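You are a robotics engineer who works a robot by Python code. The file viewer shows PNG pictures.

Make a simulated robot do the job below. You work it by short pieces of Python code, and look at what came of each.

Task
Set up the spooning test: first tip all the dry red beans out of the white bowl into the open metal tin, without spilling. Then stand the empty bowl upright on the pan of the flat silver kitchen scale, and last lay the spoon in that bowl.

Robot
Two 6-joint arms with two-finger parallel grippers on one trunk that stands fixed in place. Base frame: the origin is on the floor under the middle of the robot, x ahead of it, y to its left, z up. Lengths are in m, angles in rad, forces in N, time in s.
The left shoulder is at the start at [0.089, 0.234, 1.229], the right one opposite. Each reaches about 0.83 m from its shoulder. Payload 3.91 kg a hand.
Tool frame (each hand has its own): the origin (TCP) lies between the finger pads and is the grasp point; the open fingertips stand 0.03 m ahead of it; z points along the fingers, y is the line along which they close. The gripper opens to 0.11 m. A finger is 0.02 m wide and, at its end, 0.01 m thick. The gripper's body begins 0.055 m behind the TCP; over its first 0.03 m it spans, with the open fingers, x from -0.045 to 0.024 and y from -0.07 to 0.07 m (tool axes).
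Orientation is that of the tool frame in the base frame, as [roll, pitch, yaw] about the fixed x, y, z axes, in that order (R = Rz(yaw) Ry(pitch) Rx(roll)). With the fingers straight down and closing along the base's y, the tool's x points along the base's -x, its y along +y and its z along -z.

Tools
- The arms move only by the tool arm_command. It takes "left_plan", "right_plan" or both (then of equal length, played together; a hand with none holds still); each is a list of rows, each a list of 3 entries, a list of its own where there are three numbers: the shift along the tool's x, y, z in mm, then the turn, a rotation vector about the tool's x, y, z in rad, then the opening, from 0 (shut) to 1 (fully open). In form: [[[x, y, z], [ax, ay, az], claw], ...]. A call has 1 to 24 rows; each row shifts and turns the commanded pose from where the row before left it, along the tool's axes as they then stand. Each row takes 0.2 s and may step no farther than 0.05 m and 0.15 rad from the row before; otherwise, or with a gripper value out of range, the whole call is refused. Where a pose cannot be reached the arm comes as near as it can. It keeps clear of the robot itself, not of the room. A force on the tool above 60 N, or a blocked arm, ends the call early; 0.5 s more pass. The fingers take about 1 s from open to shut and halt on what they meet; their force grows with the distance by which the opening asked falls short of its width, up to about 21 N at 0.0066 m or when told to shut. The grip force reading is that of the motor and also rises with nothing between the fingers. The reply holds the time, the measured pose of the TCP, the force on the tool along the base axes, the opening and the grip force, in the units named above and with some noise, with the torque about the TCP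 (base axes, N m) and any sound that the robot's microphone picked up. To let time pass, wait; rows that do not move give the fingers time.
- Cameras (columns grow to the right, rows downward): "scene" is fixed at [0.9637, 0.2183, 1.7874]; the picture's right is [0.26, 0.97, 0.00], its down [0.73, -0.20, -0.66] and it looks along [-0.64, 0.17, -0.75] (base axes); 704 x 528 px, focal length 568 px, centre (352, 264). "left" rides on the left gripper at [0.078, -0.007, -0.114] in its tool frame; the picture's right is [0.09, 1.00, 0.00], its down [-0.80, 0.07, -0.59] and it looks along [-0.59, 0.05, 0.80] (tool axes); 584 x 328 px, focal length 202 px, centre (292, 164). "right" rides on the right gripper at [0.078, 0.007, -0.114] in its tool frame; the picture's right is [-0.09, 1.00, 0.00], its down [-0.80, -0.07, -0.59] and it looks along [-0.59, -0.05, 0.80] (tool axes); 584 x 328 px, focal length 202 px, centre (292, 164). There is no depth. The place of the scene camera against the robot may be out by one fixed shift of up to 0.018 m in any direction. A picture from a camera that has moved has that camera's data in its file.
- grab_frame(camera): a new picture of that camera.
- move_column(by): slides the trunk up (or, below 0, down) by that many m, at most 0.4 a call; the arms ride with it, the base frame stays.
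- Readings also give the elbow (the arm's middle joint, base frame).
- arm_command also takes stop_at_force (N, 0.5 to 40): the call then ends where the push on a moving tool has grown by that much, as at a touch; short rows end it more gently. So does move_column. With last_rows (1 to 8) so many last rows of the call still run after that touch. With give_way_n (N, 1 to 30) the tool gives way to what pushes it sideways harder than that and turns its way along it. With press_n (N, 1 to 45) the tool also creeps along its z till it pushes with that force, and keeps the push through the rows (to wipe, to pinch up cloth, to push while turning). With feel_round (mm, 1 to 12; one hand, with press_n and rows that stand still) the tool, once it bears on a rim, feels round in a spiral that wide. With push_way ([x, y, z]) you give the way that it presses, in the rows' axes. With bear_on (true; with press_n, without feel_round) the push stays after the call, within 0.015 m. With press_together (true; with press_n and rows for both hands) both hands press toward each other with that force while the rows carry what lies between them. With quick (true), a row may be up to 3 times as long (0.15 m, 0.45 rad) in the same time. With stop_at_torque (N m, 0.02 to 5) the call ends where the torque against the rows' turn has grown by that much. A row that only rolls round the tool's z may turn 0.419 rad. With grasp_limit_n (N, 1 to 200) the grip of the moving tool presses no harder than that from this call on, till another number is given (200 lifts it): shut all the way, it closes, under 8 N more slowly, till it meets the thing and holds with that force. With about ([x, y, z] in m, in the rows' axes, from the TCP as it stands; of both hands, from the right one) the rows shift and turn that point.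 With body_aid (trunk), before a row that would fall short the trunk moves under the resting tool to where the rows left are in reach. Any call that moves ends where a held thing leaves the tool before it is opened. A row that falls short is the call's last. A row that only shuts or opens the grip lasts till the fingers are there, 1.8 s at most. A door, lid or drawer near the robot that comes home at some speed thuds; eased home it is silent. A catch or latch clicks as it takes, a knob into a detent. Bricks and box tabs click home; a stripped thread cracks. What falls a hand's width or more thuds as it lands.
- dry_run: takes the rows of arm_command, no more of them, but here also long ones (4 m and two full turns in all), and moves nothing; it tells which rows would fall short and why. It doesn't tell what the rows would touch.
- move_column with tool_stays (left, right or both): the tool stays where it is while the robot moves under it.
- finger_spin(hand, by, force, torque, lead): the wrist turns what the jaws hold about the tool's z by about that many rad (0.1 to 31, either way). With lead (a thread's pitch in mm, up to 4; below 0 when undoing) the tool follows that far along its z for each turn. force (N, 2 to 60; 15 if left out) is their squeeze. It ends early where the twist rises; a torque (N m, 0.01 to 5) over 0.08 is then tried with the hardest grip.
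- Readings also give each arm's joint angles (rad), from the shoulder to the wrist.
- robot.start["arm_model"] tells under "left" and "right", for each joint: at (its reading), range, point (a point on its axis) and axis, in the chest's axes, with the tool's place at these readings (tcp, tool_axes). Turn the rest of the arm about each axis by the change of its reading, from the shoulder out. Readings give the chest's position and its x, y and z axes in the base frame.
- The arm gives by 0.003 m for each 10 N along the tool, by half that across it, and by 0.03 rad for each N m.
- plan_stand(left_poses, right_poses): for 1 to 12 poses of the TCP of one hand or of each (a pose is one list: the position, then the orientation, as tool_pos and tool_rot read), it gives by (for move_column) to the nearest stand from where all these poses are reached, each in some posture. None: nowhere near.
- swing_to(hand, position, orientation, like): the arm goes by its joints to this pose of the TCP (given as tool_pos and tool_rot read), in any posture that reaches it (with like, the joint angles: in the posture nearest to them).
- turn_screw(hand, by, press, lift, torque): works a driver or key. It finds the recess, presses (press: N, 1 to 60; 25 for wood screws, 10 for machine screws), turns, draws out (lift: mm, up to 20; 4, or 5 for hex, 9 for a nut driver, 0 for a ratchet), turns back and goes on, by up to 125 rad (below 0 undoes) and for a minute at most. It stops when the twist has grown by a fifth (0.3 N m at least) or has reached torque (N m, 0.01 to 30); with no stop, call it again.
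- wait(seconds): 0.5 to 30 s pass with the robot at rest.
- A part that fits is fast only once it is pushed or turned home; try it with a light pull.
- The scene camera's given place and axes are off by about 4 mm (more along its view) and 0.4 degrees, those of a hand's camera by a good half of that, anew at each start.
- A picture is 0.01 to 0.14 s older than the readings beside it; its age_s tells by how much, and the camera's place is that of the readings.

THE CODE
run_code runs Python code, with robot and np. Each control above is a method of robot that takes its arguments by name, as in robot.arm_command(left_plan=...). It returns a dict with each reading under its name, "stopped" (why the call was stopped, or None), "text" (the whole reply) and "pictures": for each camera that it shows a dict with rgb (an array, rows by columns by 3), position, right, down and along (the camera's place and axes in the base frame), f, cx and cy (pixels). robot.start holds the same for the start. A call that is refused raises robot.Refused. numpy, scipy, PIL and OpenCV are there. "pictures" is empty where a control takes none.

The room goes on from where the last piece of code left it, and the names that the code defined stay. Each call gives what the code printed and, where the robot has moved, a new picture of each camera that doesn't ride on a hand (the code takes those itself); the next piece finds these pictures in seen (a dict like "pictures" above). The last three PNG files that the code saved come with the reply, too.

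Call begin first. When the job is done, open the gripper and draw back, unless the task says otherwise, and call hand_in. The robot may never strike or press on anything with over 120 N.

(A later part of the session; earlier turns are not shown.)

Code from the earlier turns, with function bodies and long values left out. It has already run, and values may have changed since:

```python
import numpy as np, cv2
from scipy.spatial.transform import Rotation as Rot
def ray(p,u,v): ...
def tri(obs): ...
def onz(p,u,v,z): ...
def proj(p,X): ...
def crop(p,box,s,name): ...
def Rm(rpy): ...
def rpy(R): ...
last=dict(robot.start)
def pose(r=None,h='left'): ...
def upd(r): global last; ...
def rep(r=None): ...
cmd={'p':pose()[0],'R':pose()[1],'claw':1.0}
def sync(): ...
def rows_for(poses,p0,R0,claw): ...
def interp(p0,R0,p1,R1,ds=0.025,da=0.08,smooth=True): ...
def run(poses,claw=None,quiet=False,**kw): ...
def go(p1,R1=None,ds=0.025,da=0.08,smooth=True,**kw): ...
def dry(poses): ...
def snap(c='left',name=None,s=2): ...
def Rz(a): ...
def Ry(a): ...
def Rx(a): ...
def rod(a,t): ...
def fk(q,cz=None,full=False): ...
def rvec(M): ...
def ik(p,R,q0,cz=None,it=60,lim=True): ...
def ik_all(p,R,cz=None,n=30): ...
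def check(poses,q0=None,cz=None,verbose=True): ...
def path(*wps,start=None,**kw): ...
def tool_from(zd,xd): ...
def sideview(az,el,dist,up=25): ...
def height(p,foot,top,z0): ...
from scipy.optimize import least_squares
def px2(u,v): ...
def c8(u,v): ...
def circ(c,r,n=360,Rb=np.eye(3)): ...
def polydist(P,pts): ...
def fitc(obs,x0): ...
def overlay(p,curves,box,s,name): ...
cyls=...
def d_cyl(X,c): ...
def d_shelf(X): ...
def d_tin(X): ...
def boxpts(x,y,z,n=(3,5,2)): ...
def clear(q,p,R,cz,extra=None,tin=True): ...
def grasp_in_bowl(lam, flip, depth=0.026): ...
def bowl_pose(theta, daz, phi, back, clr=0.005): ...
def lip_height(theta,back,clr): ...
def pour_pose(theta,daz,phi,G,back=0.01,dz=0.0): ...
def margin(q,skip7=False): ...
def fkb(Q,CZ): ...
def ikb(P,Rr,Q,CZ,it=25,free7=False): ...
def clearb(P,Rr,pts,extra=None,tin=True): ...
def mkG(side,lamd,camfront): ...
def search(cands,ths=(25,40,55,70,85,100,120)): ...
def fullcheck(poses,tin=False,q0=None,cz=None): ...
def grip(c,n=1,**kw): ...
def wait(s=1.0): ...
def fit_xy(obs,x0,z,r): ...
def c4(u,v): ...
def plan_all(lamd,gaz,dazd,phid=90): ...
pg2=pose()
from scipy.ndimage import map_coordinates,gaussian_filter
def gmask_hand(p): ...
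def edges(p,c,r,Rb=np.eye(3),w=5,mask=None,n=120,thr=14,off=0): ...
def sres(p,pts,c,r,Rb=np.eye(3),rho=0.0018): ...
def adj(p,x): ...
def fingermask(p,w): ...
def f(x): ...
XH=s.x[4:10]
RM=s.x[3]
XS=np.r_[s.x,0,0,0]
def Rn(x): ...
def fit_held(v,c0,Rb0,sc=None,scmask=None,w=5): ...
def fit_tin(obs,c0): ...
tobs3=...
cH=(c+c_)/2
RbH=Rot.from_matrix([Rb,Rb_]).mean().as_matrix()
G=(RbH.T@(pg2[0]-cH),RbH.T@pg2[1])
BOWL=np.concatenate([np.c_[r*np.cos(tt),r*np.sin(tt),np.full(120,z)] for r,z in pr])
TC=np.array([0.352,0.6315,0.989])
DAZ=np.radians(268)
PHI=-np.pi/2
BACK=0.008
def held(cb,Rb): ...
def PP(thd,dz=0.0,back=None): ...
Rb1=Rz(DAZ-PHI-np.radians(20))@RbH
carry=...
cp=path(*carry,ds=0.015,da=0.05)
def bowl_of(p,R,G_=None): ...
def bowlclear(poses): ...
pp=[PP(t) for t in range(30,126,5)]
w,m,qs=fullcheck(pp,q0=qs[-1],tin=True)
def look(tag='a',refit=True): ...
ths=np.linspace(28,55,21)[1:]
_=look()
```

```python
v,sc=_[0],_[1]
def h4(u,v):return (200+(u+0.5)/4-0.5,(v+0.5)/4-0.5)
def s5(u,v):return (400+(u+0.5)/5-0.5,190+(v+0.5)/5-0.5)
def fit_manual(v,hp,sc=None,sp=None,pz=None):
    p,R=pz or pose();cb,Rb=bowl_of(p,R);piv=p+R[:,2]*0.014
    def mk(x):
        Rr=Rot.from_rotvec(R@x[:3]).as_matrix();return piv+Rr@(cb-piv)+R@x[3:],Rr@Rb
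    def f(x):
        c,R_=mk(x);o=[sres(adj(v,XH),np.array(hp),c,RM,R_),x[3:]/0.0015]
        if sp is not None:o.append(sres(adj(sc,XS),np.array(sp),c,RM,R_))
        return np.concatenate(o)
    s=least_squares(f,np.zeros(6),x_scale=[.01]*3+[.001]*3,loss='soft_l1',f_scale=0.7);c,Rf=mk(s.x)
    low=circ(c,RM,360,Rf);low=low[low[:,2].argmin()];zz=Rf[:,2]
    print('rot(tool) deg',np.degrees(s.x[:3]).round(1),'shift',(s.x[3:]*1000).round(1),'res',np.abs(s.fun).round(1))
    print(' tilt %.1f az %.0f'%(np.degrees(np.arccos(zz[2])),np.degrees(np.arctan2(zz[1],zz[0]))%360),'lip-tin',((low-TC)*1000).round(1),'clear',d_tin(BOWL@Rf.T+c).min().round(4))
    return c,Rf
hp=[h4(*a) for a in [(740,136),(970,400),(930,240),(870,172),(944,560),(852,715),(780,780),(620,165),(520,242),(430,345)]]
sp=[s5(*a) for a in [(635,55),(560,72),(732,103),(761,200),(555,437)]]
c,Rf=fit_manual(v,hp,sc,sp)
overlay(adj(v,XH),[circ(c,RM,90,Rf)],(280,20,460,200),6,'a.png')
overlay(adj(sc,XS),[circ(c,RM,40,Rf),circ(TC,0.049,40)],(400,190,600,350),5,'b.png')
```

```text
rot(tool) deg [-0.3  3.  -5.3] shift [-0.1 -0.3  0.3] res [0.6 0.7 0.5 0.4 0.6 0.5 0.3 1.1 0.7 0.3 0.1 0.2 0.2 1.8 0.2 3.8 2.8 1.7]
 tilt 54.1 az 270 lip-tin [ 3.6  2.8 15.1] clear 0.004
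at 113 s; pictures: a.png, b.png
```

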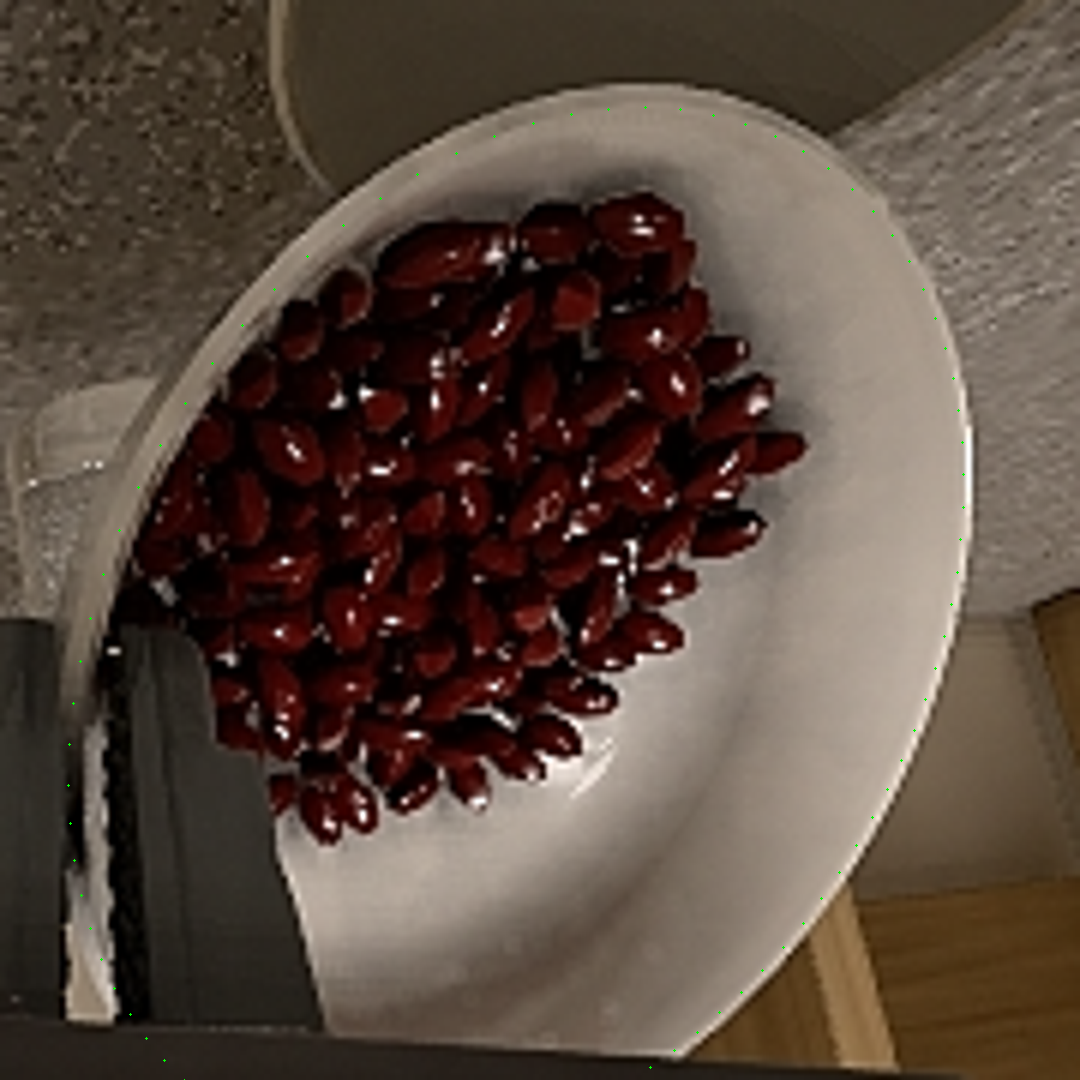

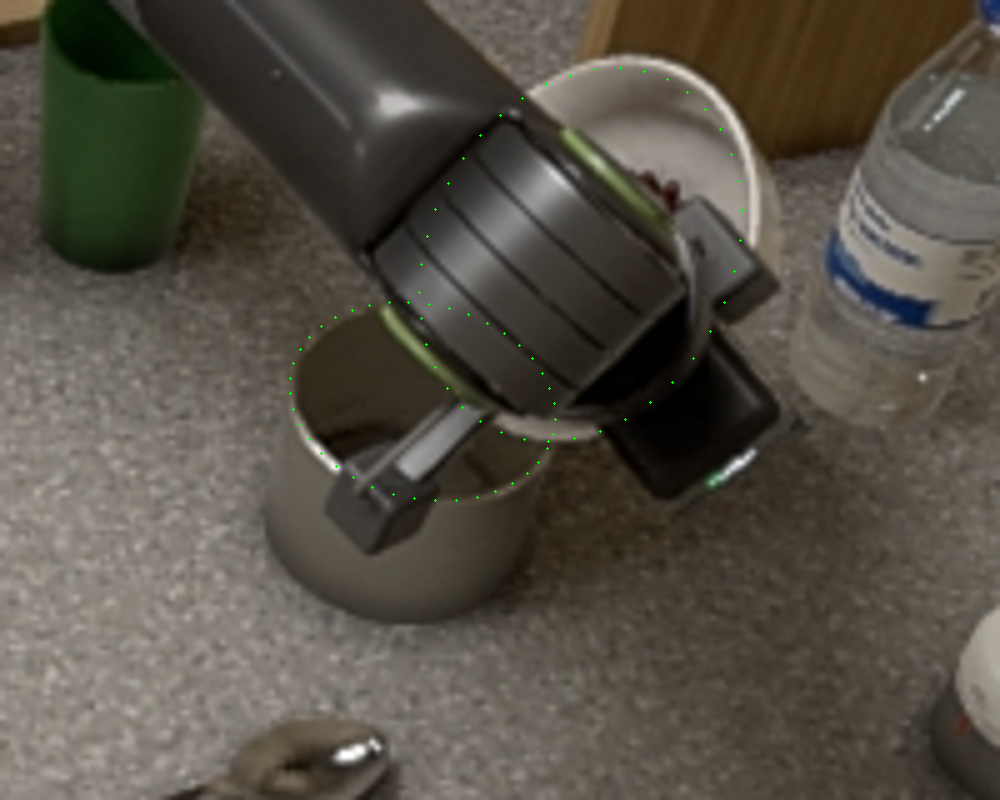

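```python
def setG(c,Rf):
    global G,PHI
    p,R=pose();G=(Rf.T@(p-c),Rf.T@R)
    dn=Rf.T@np.array([0,0,-1.]);PHI=np.arctan2(dn[1],dn[0]);print('G',G[0],'PHI',np.degrees(PHI))
setG(c,Rf);DAZ=np.radians(269);sync()
t0=PP(55);print((t0[0]-cmd['p'])*1000,np.degrees(rvec(t0[1]@cmd['R'].T)))
pp=path(t0,ds=0.002,da=0.015)+[PP(t) for t in np.linspace(55,68,16)[1:]]
fullcheck(pp+[PP(t) for t in range(70,126,5)],tin=True);bowlclear(pp)
run(pp);wait(0.8)
_=look()
```

```text
G [ 0.0666  0.0041 -0.001 ] PHI -94.84675724090135
[-2.9489  3.2537  4.0909] [ 0.8574 -0.0087 -0.8326]
check: err 0.0000 margin 0.23 elbow z min 1.142 jump 0.16 end q [ 0.41  0.37  0.    0.57 -1.42 -1.78  2.26]
   clearance 0.048 tin at 33 / 34
   bowl clearance tin/green/bottle/blue [0.0042 0.1056 0.083  0.2068]
t 117.6 pos [0.4182, 0.6671, 1.0711] rot [2.918, 0.95, -1.475] F [0.3, 0.0, -2.3] T [-0.07, -0.15, 0.0] w 0.0052 g 16.3 stopped None
   q [0.262, 0.726, 0.0, 1.255, -0.253, -1.761, 1.534] elbow [0.1857, 0.4642, 1.1933] chest [0.0055, 0.0043, 1.4388]
   err mm [-0.481  -1.4796 -0.3445] rad [-0.0034 -0.0031 -0.0054]
t 118.4 pos [0.4182, 0.667, 1.071] rot [2.918, 0.946, -1.474] F [0.1, -0.7, -3.7] T [-0.05, -0.19, 0.02] w 0.0052 g 16.9 stopped None
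   q [0.262, 0.726, 0.0, 1.253, -0.253, -1.761, 1.534] elbow [0.1857, 0.4642, 1.1933] chest [0.0056, 0.0043, 1.4388]
fit: dc mm [-2.8  3.4 -4.1] tilt 61.6 (model 67.6) az 270 res 0.22 n 56 lip-tin mm [-3.   3.1  8.7]
at 118 s; pictures: scene, a.png, b.png
```

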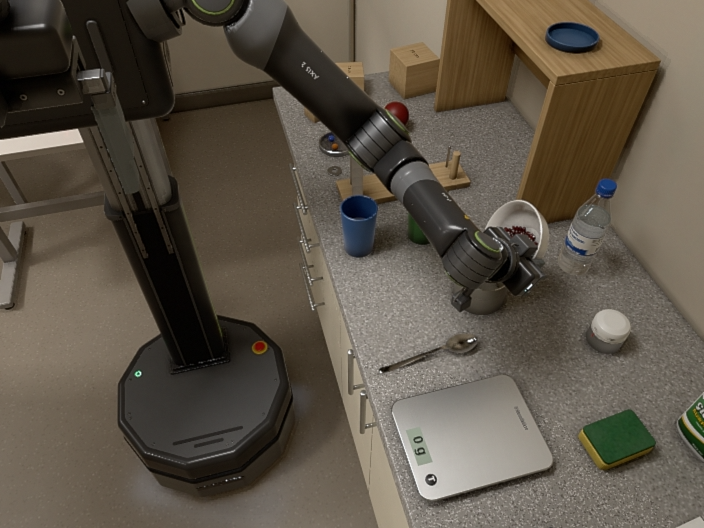

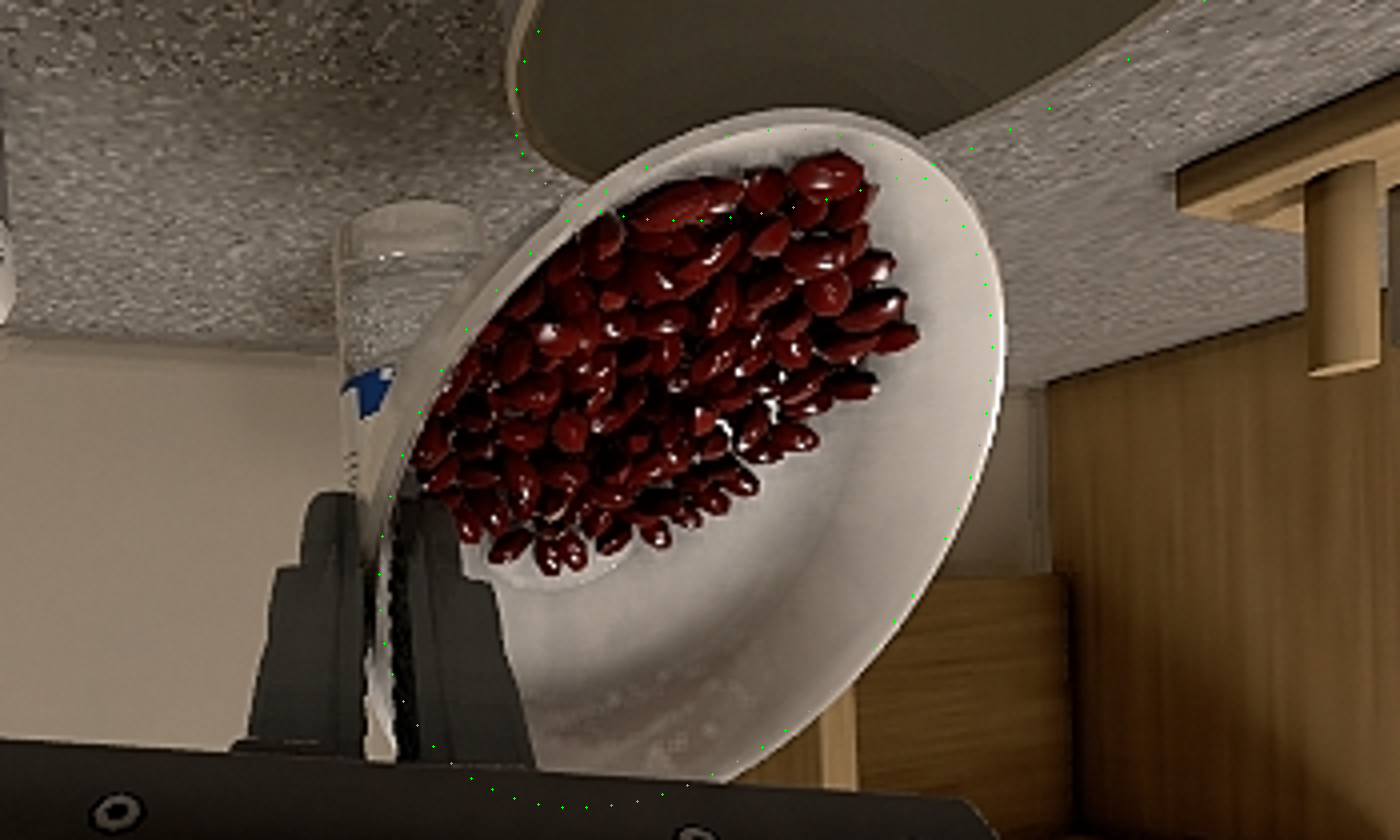

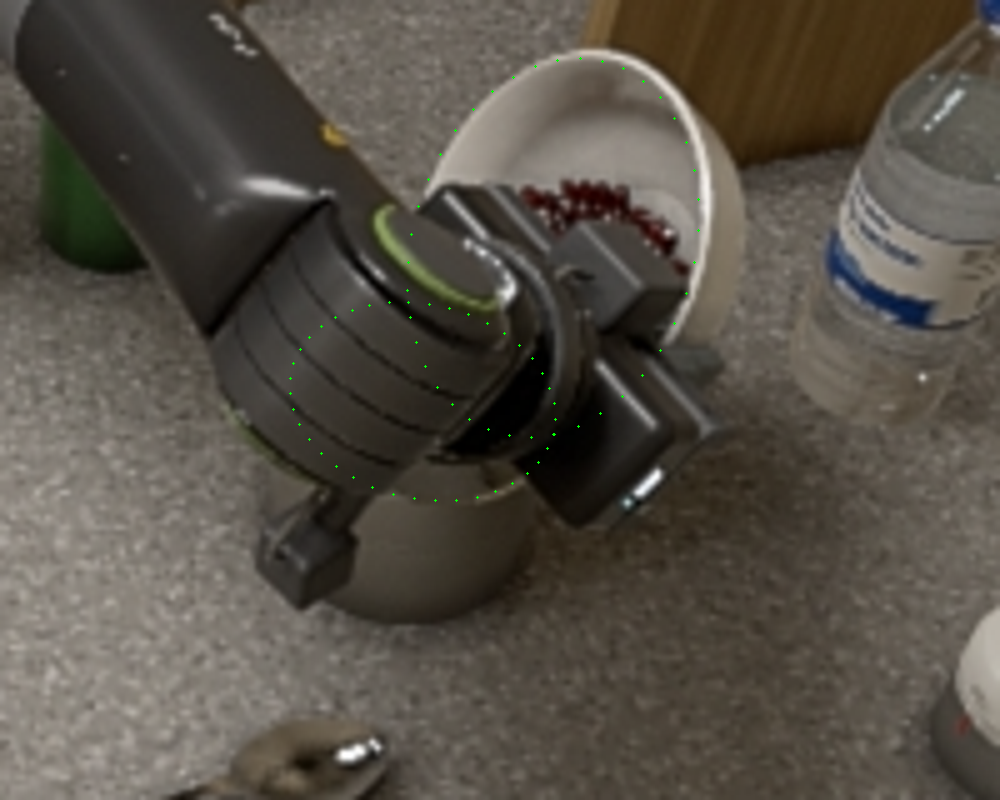

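```python
v,sc,c,Rf=_
p,R=pose();print('torque in tool',R.T@np.array(last['left_wrist_torque']),'clear',d_tin(BOWL@Rf.T+c).min())
setG(c,Rf);DAZ=np.radians(270);sync()
pp=path(PP(56,0.004),ds=0.004,da=0.03,smooth=False)+[PP(t,0.004+0.006*(56-t)/21) for t in np.linspace(56,35,11)[1:]]
fullcheck(pp,tin=True);bowlclear(pp)
run(pp);wait(1.0)
_=look()
```

```text
torque in tool [ 0.0916  0.1022 -0.142 ] clear 0.002820354321129586
G [0.0696 0.0055 0.0064] PHI -94.7386214544295
check: err 0.0000 margin 0.26 elbow z min 1.198 jump 0.05 end q [ 0.39  0.92  0.    0.99  0.31 -1.71  1.31]
   clearance 0.061 tin at 0 / 14
   bowl clearance tin/green/bottle/blue [0.0046 0.1036 0.0623 0.2046]
t 121.8 pos [0.4218, 0.7009, 1.0834] rot [2.87, 0.485, -1.506] F [-0.3, 0.7, -3.1] T [-0.02, -0.17, -0.01] w 0.0052 g 16.5 stopped None
   q [0.363, 0.93, 0.0, 1.051, 0.33, -1.735, 1.33] elbow [0.2017, 0.5081, 1.2558] chest [0.0057, 0.0048, 1.4388]
   err mm [ 0.9038 -0.3258  0.8661] rad [ 0.0013 -0.0007  0.0004]
t 122.8 pos [0.4218, 0.701, 1.0835] rot [2.868, 0.485, -1.508] F [-1.3, -0.1, -3.0] T [-0.01, -0.15, -0.01] w 0.0052 g 17.4 stopped None
   q [0.363, 0.93, 0.0, 1.051, 0.33, -1.735, 1.33] elbow [0.2017, 0.5081, 1.2558] chest [0.0056, 0.0048, 1.4388]
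fit: dc mm [ 4.  -3.3  5. ] tilt 33.7 (model 35.1) az 266 res 0.16 n 68 lip-tin mm [ 0.9  3.8 49.8]
at 123 s; pictures: scene, a.png, b.png
```

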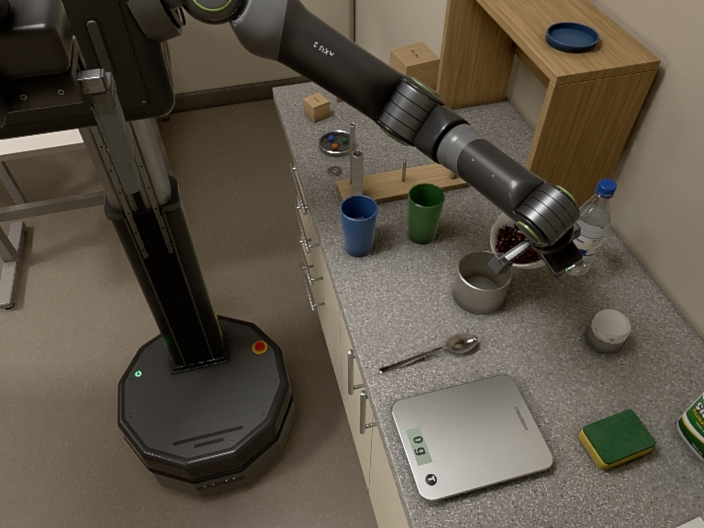

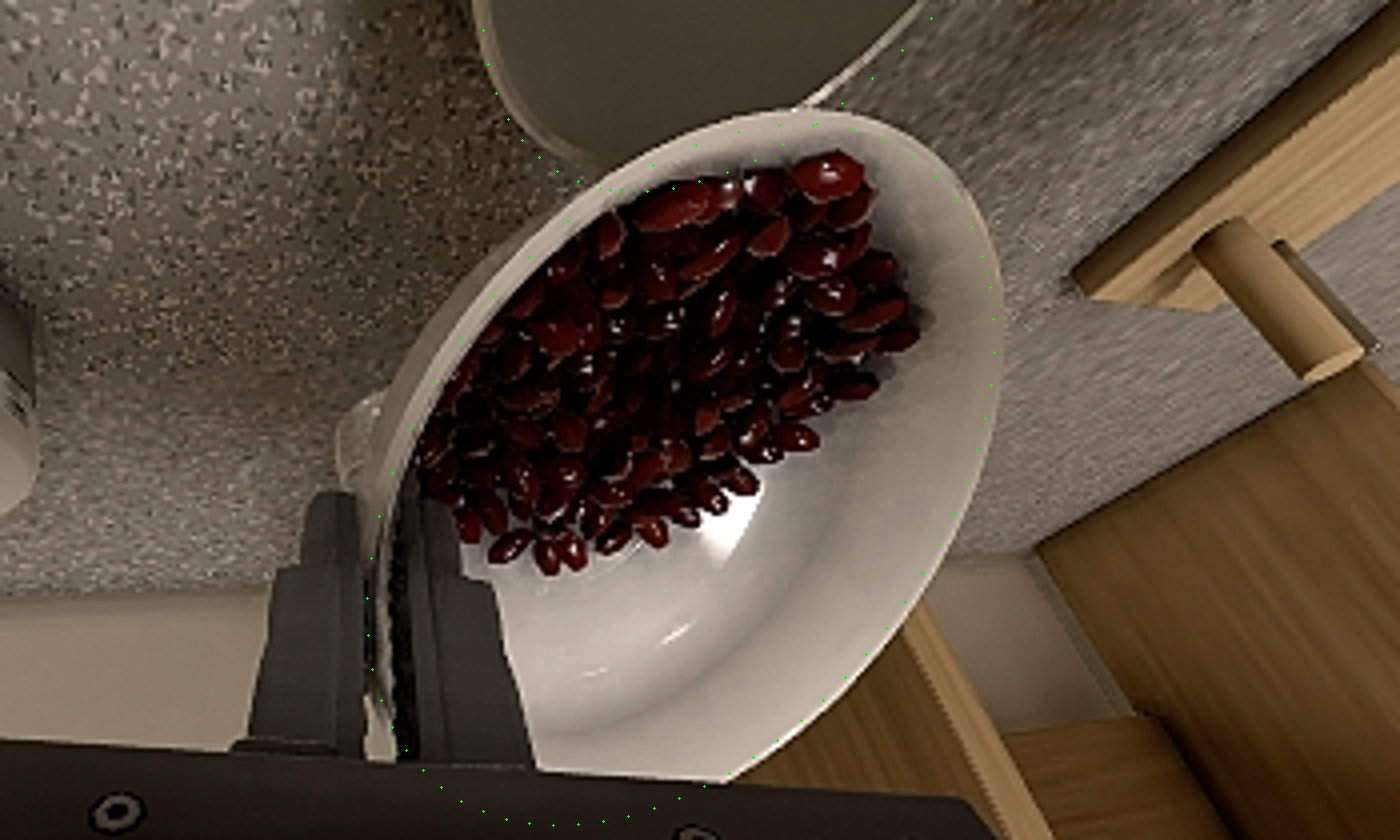

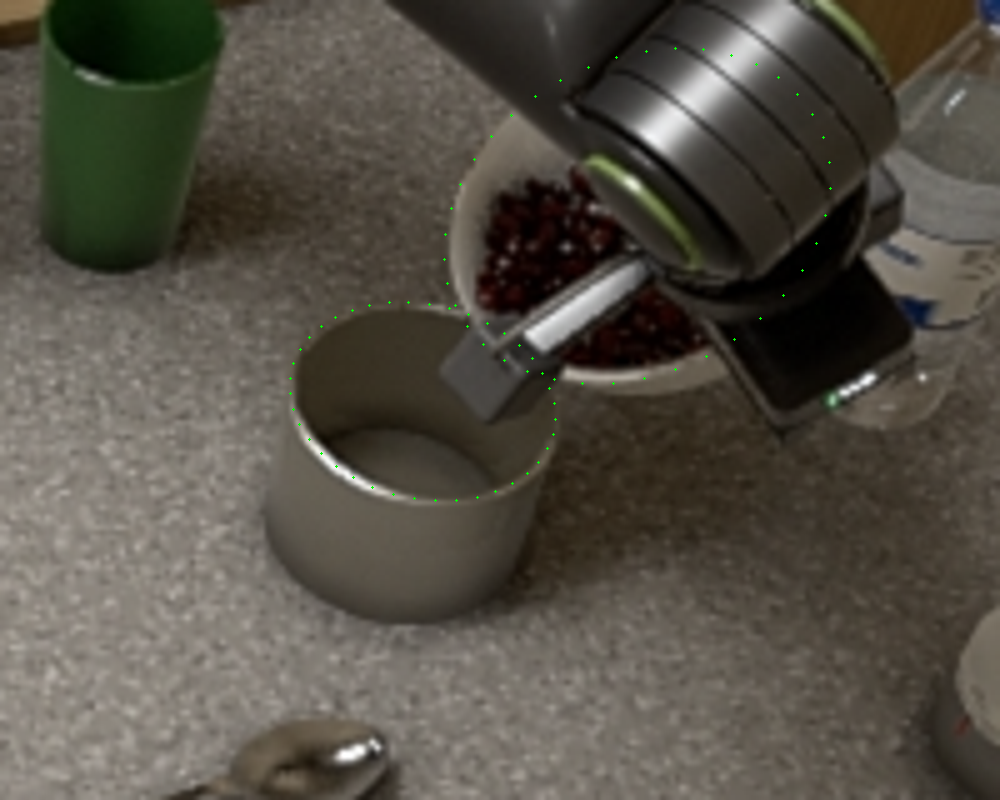

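```python
v,sc,c_a,Rf_a=_
Gsave=G
G=(RbH.T@(pg2[0]-cH),RbH.T@pg2[1])   # grip as first measured, for the total slip
hp=[h4(*a) for a in [(820,108),(1004,330),(975,205),(910,132),(975,495),(905,632),(820,715),(725,781),(680,139),(565,205),(480,293)]]
sp=[s5(*a) for a in [(449,240),(470,165),(505,123),(462,305),(620,383),(690,372)]]
c,Rf=fit_manual(v,hp,sc,sp)
overlay(adj(v,XH),[circ(c,RM,90,Rf)],(280,10,470,200),6,'a.png')
setG(c,Rf)
print('lean: tool z in bowl frame',G[1][:,2],'tool y',G[1][:,1])
for daz in (266,270,275):
    DAZ=np.radians(daz);pp=[PP(t,0.002) for t in range(35,126,5)];print(daz);w,m,qs=fullcheck(pp,tin=True);bowlclear(pp);print(np.array(qs)[-6:,3].round(2))
```

```text
rot(tool) deg [ 0.3 10.9 -6. ] shift [-0.1 -0.4 -0.2] res [0.4 0.6 0.1 1.  0.4 1.9 0.  0.6 0.7 0.3 0.1 0.  0.3 0.1 2.  1.1 1.4 2.3
 0.9 0.5]
 tilt 33.9 az 266 lip-tin [ 0.3  4.2 49. ] clear 0.0233
G [ 0.0664  0.0022 -0.0011] PHI -100.76619235597674
lean: tool z in bowl frame [-0.3442 -0.0714 -0.9362] tool y [-0.9359  0.1055  0.336 ]
266
check: err 0.0000 margin 0.20 elbow z min 1.138 jump 0.17 end q [ 0.41  0.36  0.    0.53 -1.52 -1.81  2.38]
   clearance 0.043 tin at 18 / 19
   bowl clearance tin/green/bottle/blue [0.0084 0.0817 0.0632 0.1547]
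[1.07 1.   0.92 0.83 0.7  0.53]
270
check: err 0.0000 margin 0.17 elbow z min 1.146 jump 0.27 end q [ 0.53  0.37  0.    0.3  -1.46 -1.84  2.48]
   clearance 0.043 tin at 18 / 19
   bowl clearance tin/green/bottle/blue [0.0084 0.0827 0.0623 0.1532]
[0.98 0.91 0.82 0.71 0.56 0.3 ]
275
check: err 0.0118 margin 0.11 elbow z min 1.158 jump 0.28 end q [ 0.48  0.39  0.    0.43 -1.43 -1.9   2.36]
   clearance 0.043 tin at 18 / 19
   bowl clearance tin/green/bottle/blue [0.0084 0.0845 0.0616 0.1517]
[0.87 0.78 0.68 0.53 0.25 0.43]
at 123 s; pictures: a.png
```

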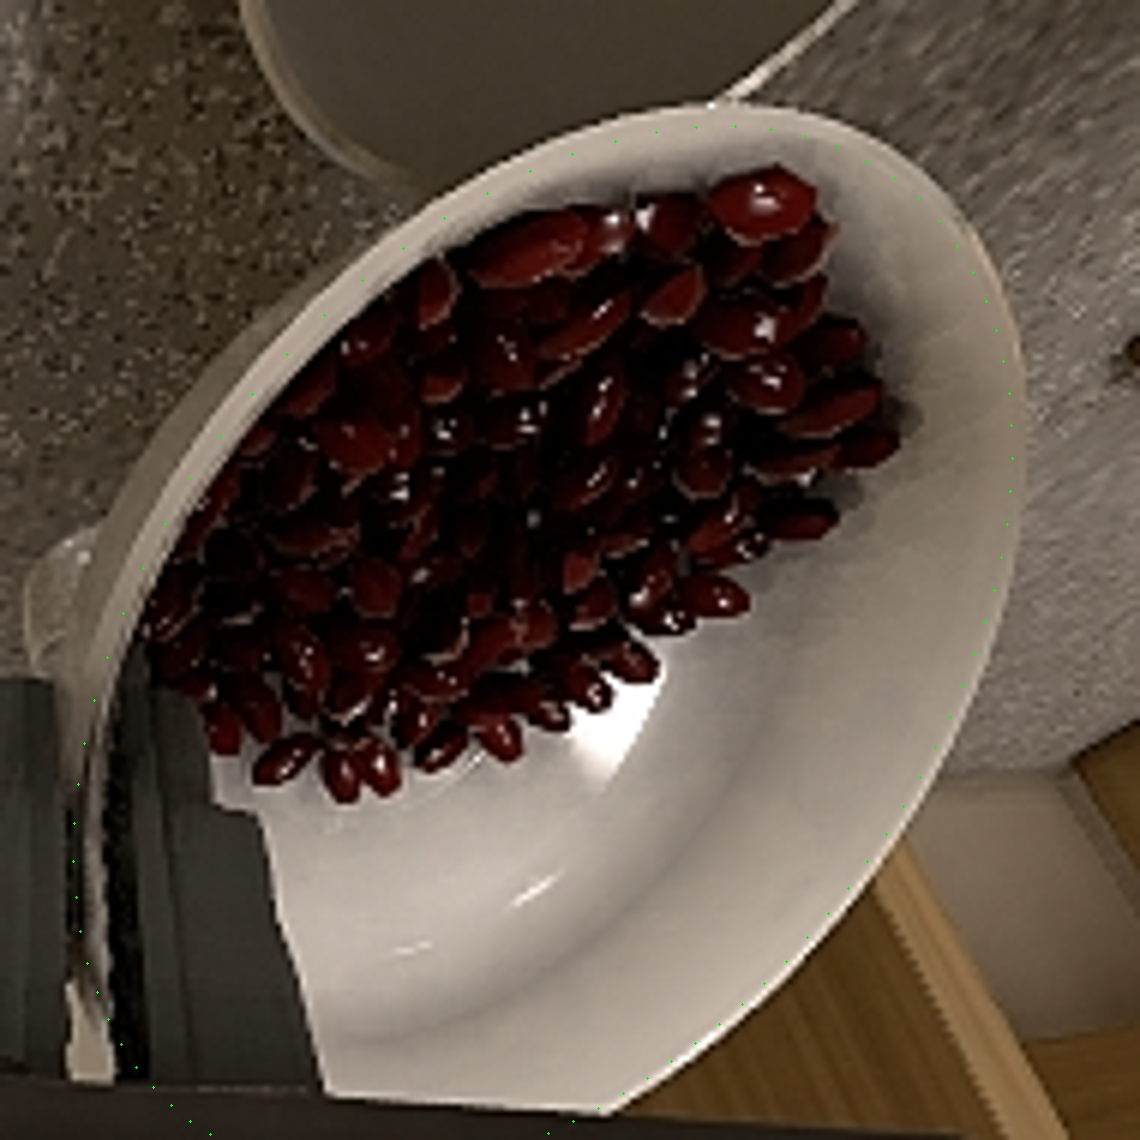

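```python
def edges_abs(p,c,r,Rb,w,mask,n=150,thr=8):
    g=gaussian_filter(p['rgb'].astype(float).mean(2),0.6)
    X=circ(c,r,n,Rb);P=proj(p,X);T=np.roll(P,-1,0)-np.roll(P,1,0);Nn=np.c_[T[:,1],-T[:,0]];Nn/=np.linalg.norm(Nn,axis=1)[:,None]
    if ((P-P.mean(0))*Nn).sum()<0:Nn=-Nn
    al=(X-np.array(p['position']))@np.array(p['along']);rad=(P-[p['cx'],p['cy']])/p['f'];k=np.sqrt(1+((rad*Nn).sum(1))**2)
    P=P+Nn*(0.0018*p['f']/al*k)[:,None]
    out=[];s=np.arange(-w,w+0.01,0.25)
    for a,nn in zip(P,Nn):
        if a[0]<345:continue
        L_=a+s[:,None]*nn
        if L_.min()<1 or L_[:,1].max()>g.shape[0]-2 or not mask[L_[:,1].astype(int),L_[:,0].astype(int)].all():continue
        pr_=map_coordinates(g,[L_[:,1],L_[:,0]],order=1);dd=np.abs(pr_[:-4]-pr_[4:])
        pk=[i for i in range(1,len(dd)-1) if dd[i]>=dd[i-1] and dd[i]>=dd[i+1] and dd[i]>max(thr,0.55*dd.max())]
        if pk:out.append(L_[pk[-1]+2])
    return np.array(out)
def track(v):
    p,R=pose();cb,Rb=bowl_of(p,R);piv=p+R[:,2]*0.014;pa=adj(v,XH);mk_=fingermask(v,0.0055)
    def mk(x):
        Rr=Rot.from_rotvec(R@x[:3]).as_matrix();return piv+Rr@(cb-piv)+R@x[3:],Rr@Rb
    x=np.zeros(6)
    for w in (6,4,2.5):
        c,Rf=mk(x);e=edges_abs(pa,c,RM,Rf,w,mk_)
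        def f(x):
            c,R_=mk(x);return np.r_[sres(pa,e,c,RM,R_),x[3:]/0.0005,x[0]/0.01,x[1:3]/0.1]
        s=least_squares(f,x,x_scale=[.01]*3+[.001]*3,loss='soft_l1',f_scale=0.7);x=s.x
    c,Rf=mk(x);low=circ(c,RM,360,Rf);low=low[low[:,2].argmin()];zz=Rf[:,2]
    print('slip deg',np.degrees(x[:3]).round(1),'res %.2f n %d'%(np.median(abs(s.fun)),len(e)),'tilt %.1f az %.0f'%(np.degrees(np.arccos(zz[2])),np.degrees(np.arctan2(zz[1],zz[0]))%360),'lip-tin',((low-TC)*1000).round(1),'clear',d_tin(BOWL@Rf.T+c).min().round(4))
    return c,Rf,x
def look2():
    v=snap('left');sc=snap('scene');c,Rf,x=track(v)
    overlay(adj(v,XH),[circ(c,RM,60,Rf),circ(TC,0.049,50)],(250,0,584,210),4,'a.png')
    overlay(adj(sc,XS),[circ(c,RM,40,Rf),circ(TC,0.049,40)],(380,180,600,370),5,'b.png')
    return v,sc,c,Rf,x
track(v)
TC=np.array([0.353,0.6315,0.989]);DAZ=np.radians(265);PHI=np.radians(-98);BACK=0.009;sync()
pp=path(PP(38,0.006),ds=0.004,da=0.03,smooth=False)+[PP(t,0.002+0.004*max(0,(50-t)/12)) for t in np.linspace(38,58,13)[1:]]
bowlclear(pp);run(pp);track(snap('left'))
run([PP(t,0.002) for t in np.linspace(58,66,11)[1:]]);wait(1.0)
_=look2()
```

```text
slip deg [ 0.2  0.1 -0. ] res 0.22 n 72 tilt 33.9 az 266 lip-tin [ 0.3  4.1 48.9] clear 0.0231
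   bowl clearance tin/green/bottle/blue [0.0084 0.1151 0.065  0.2156]
t 126.4 pos [0.4213, 0.6784, 1.0734] rot [2.889, 0.908, -1.549] F [0.5, 1.0, -3.8] T [-0.04, -0.17, 0.0] w 0.0052 g 16.6 stopped None
   q [0.257, 0.761, 0.0, 1.251, -0.188, -1.721, 1.478] elbow [0.1818, 0.4715, 1.1998] chest [0.0055, 0.0043, 1.4388]
   err mm [-1.5057  0.4496 -1.2281] rad [ 0.002  -0.0021  0.0024]
slip deg [ 0.2 -0.4  0.2] res 0.24 n 74 tilt 58.4 az 265 lip-tin [-0.8 10.2 16.6] clear 0.0067
t 129.0 pos [0.4205, 0.6685, 1.0748] rot [2.914, 1.047, -1.53] F [-0.5, -0.2, -3.6] T [-0.06, -0.22, 0.01] w 0.0052 g 16.2 stopped None
   q [0.237, 0.702, 0.0, 1.278, -0.372, -1.719, 1.525] elbow [0.1744, 0.456, 1.1856] chest [0.0054, 0.0043, 1.4388]
   err mm [-1.4534  0.2907 -0.2081] rad [0.0022 0.0002 0.0006]
t 130.0 pos [0.4207, 0.6684, 1.0748] rot [2.914, 1.047, -1.528] F [-1.1, 0.4, -2.9] T [-0.05, -0.2, 0.0] w 0.0052 g 16.7 stopped None
   q [0.237, 0.7, 0.0, 1.276, -0.37, -1.719, 1.525] elbow [0.1777, 0.4573, 1.1868] chest [0.0055, 0.0043, 1.4388]
slip deg [-0.4  0.2 -0.3] res 0.20 n 76 tilt 66.0 az 266 lip-tin [ 0.1  8.5 13.1] clear 0.0081
at 130 s; pictures: scene, a.png, b.png
```

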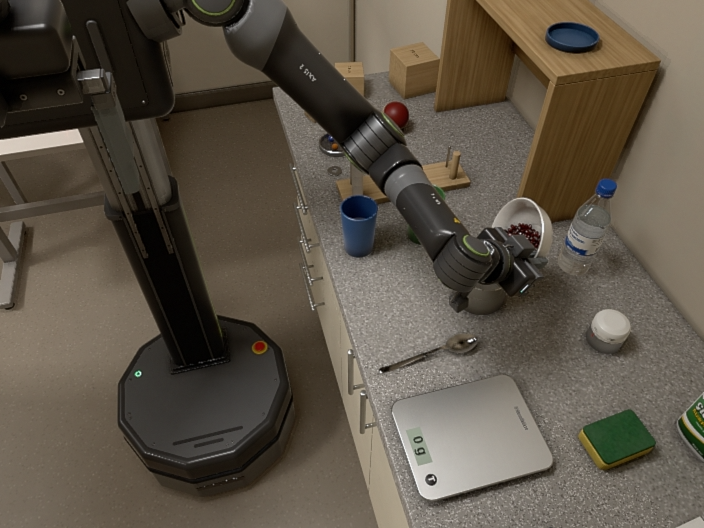

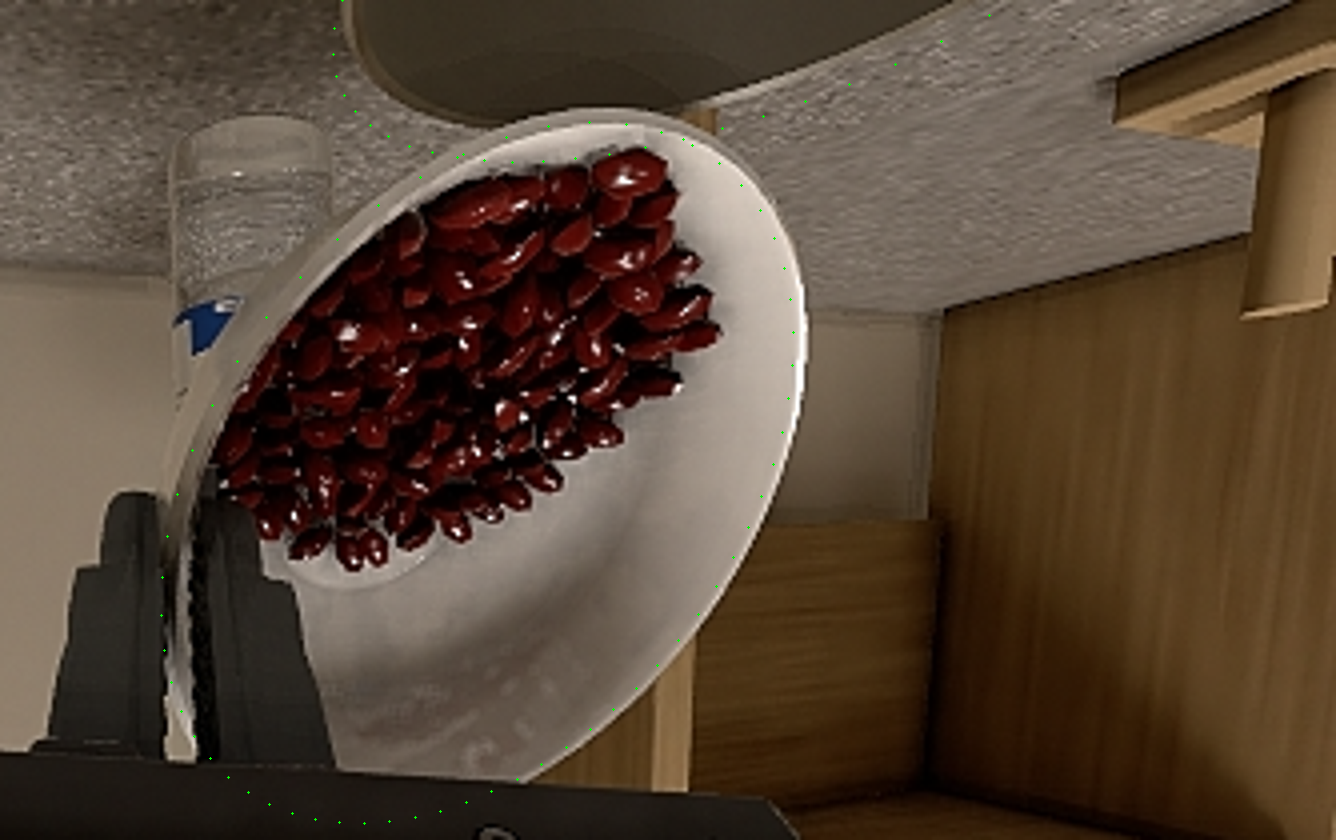

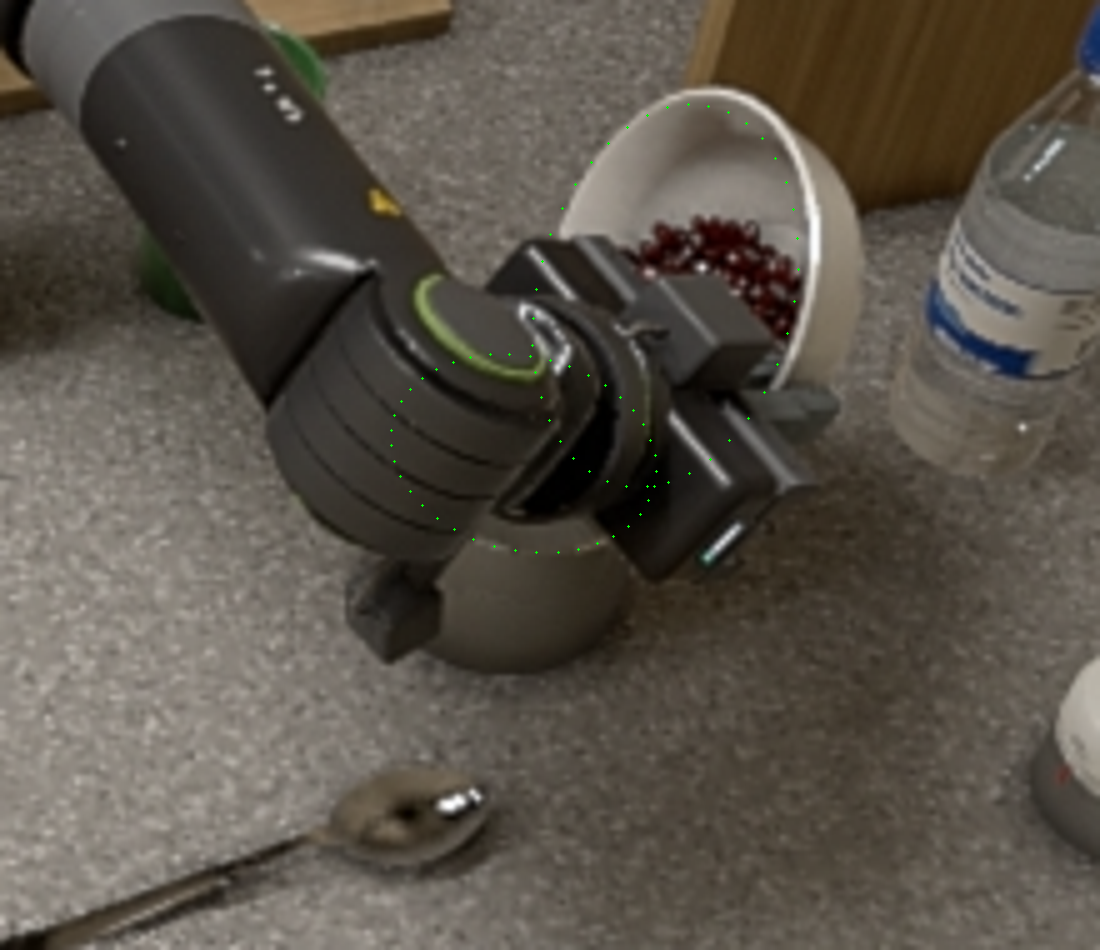

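```python
v66=_[0];v34=v
crop(v66,(320,0,520,50),7,'a.png');crop(v34,(300,0,450,50),7,'b.png')
def g4(u,v):return (250+(u+0.5)/4-0.5,(v+0.5)/4-0.5)
o66=(adj(v66,XH),[g4(*a) for a in [(347,15),(362,62),(400,100),(460,122),(720,101),(800,71),(880,35),(945,3)]])
o34=(adj(v34,XH),[h4(*a) for a in [(479,10),(490,60),(520,118),(570,156),(825,97),(870,55),(915,6)]])
for obs in ([o66,o34],[o66,o34]+tobs3):
    f=lambda x:np.concatenate([polydist(proj(p,circ(x,0.0489)),np.array(pts)) for p,pts in obs])
    s=least_squares(f,TC,x_scale=0.001);print(s.x,np.round(s.fun,1))
for z in (0.989,0.9855,0.982):print(z,fit_xy([o66],TC[:2],z,0.0489),fit_xy([o34],TC[:2],z,0.0489))
```

```text
[0.3509 0.631  0.983 ] [0.  0.3 0.1 0.  0.9 0.1 0.4 0.4 0.6 0.2 0.1 0.6 0.9 0.2 0.2]
[0.3513 0.6318 0.9832] [1.2 1.7 1.3 1.  0.5 0.1 0.6 0.4 0.4 0.9 1.4 1.8 0.7 0.1 0.2 0.6 1.4 0.5
 2.9 0.5 0.1 0.5 2.9 2.3 3.5 3.2]
0.989 (array([0.3597, 0.6182]), np.float64(1.4916968634898673)) (array([0.3556, 0.6266]), np.float64(0.596057579030405))
0.9855 (array([0.3546, 0.6256]), np.float64(0.7837656913313813)) (array([0.3529, 0.6292]), np.float64(0.4072352481060956))
0.982 (array([0.3495, 0.6331]), np.float64(0.3896436530355144)) (array([0.3502, 0.6317]), np.float64(0.5485636664477324))
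at 130 s; pictures: a.png, b.png
```

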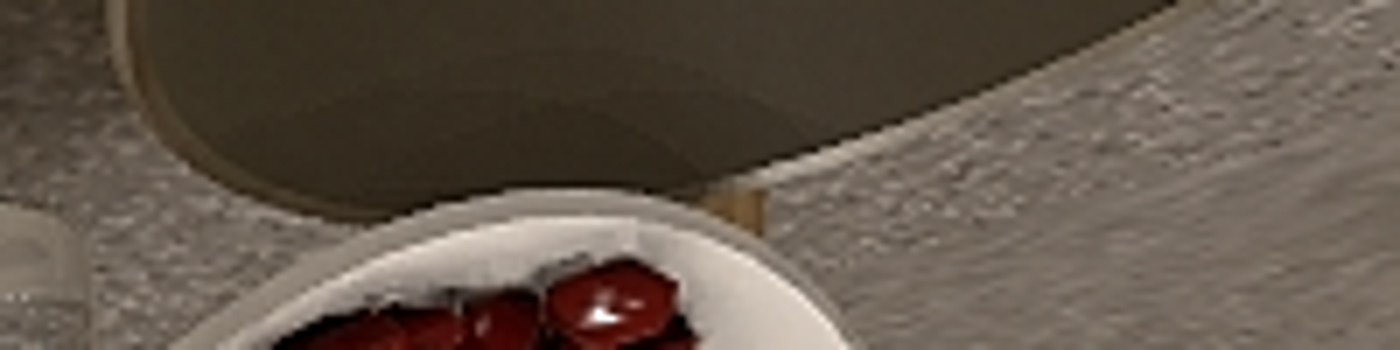

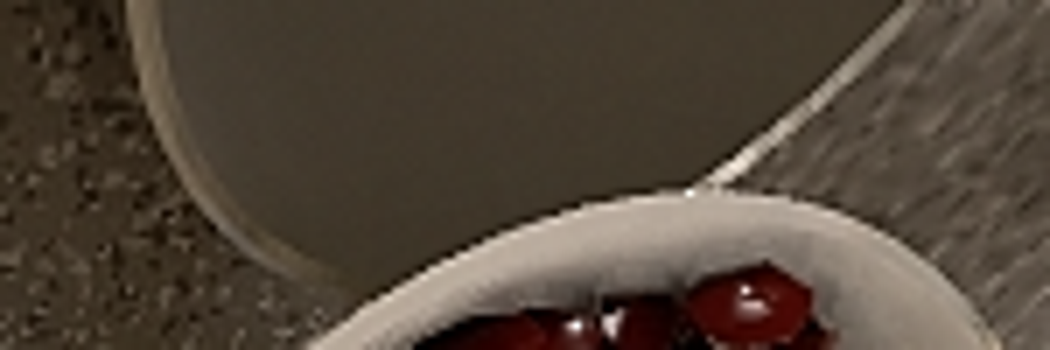

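```python
TC=np.array([0.3512,0.631,0.9845])
pp=path(PP(66),ds=0.002,smooth=False)+[PP(t) for t in np.linspace(66,71,9)[1:]]
bowlclear(pp);run(pp);c,Rf,x=track(snap('left'))
if abs(np.degrees(x[1]))<4:
    run([PP(t) for t in np.linspace(71,76,9)[1:]])
wait(1.0)
_=look2()
```

```text
bowl clearance tin/green/bottle/blue [0.0063 0.1073 0.0966 0.2096]
t 132.7 pos [0.4181, 0.662, 1.069] rot [2.939, 1.133, -1.509] F [-0.1, 0.3, -2.4] T [-0.09, -0.2, 0.0] w 0.0052 g 16.5 stopped None
   q [0.225, 0.651, 0.0, 1.269, -0.497, -1.703, 1.569] elbow [0.1755, 0.4451, 1.1733] chest [0.0055, 0.0041, 1.4388]
   err mm [-1.4908  0.7221  0.8416] rad [ 0.0017  0.0007 -0.0006]
slip deg [-0.3  0.3 -1.1] res 0.23 n 74 tilt 71.2 az 265 lip-tin [-0.6  9.   8.3] clear 0.0064
t 135.1 pos [0.4176, 0.6559, 1.0678] rot [2.981, 1.224, -1.468] F [-0.3, -0.3, -3.3] T [-0.06, -0.18, 0.0] w 0.0052 g 16.7 stopped None
   q [0.22, 0.609, 0.0, 1.26, -0.621, -1.695, 1.609] elbow [0.1768, 0.4325, 1.1669] chest [0.0055, 0.0041, 1.4388]
   err mm [-1.4101  1.2592  0.564 ] rad [ 0.0068 -0.0003  0.0016]
t 136.1 pos [0.4173, 0.6561, 1.0678] rot [2.98, 1.225, -1.47] F [-0.8, 0.3, -3.3] T [-0.14, -0.15, -0.04] w 0.0052 g 16.8 stopped None
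   q [0.22, 0.609, 0.0, 1.26, -0.62, -1.695, 1.609] elbow [0.1768, 0.4325, 1.1669] chest [0.0055, 0.0041, 1.4388]
slip deg [-0.6  1.  -1.1] res 0.31 n 76 tilt 75.8 az 266 lip-tin [-0.6  8.7  5. ] clear 0.0062
at 136 s; pictures: scene, a.png, b.png
```

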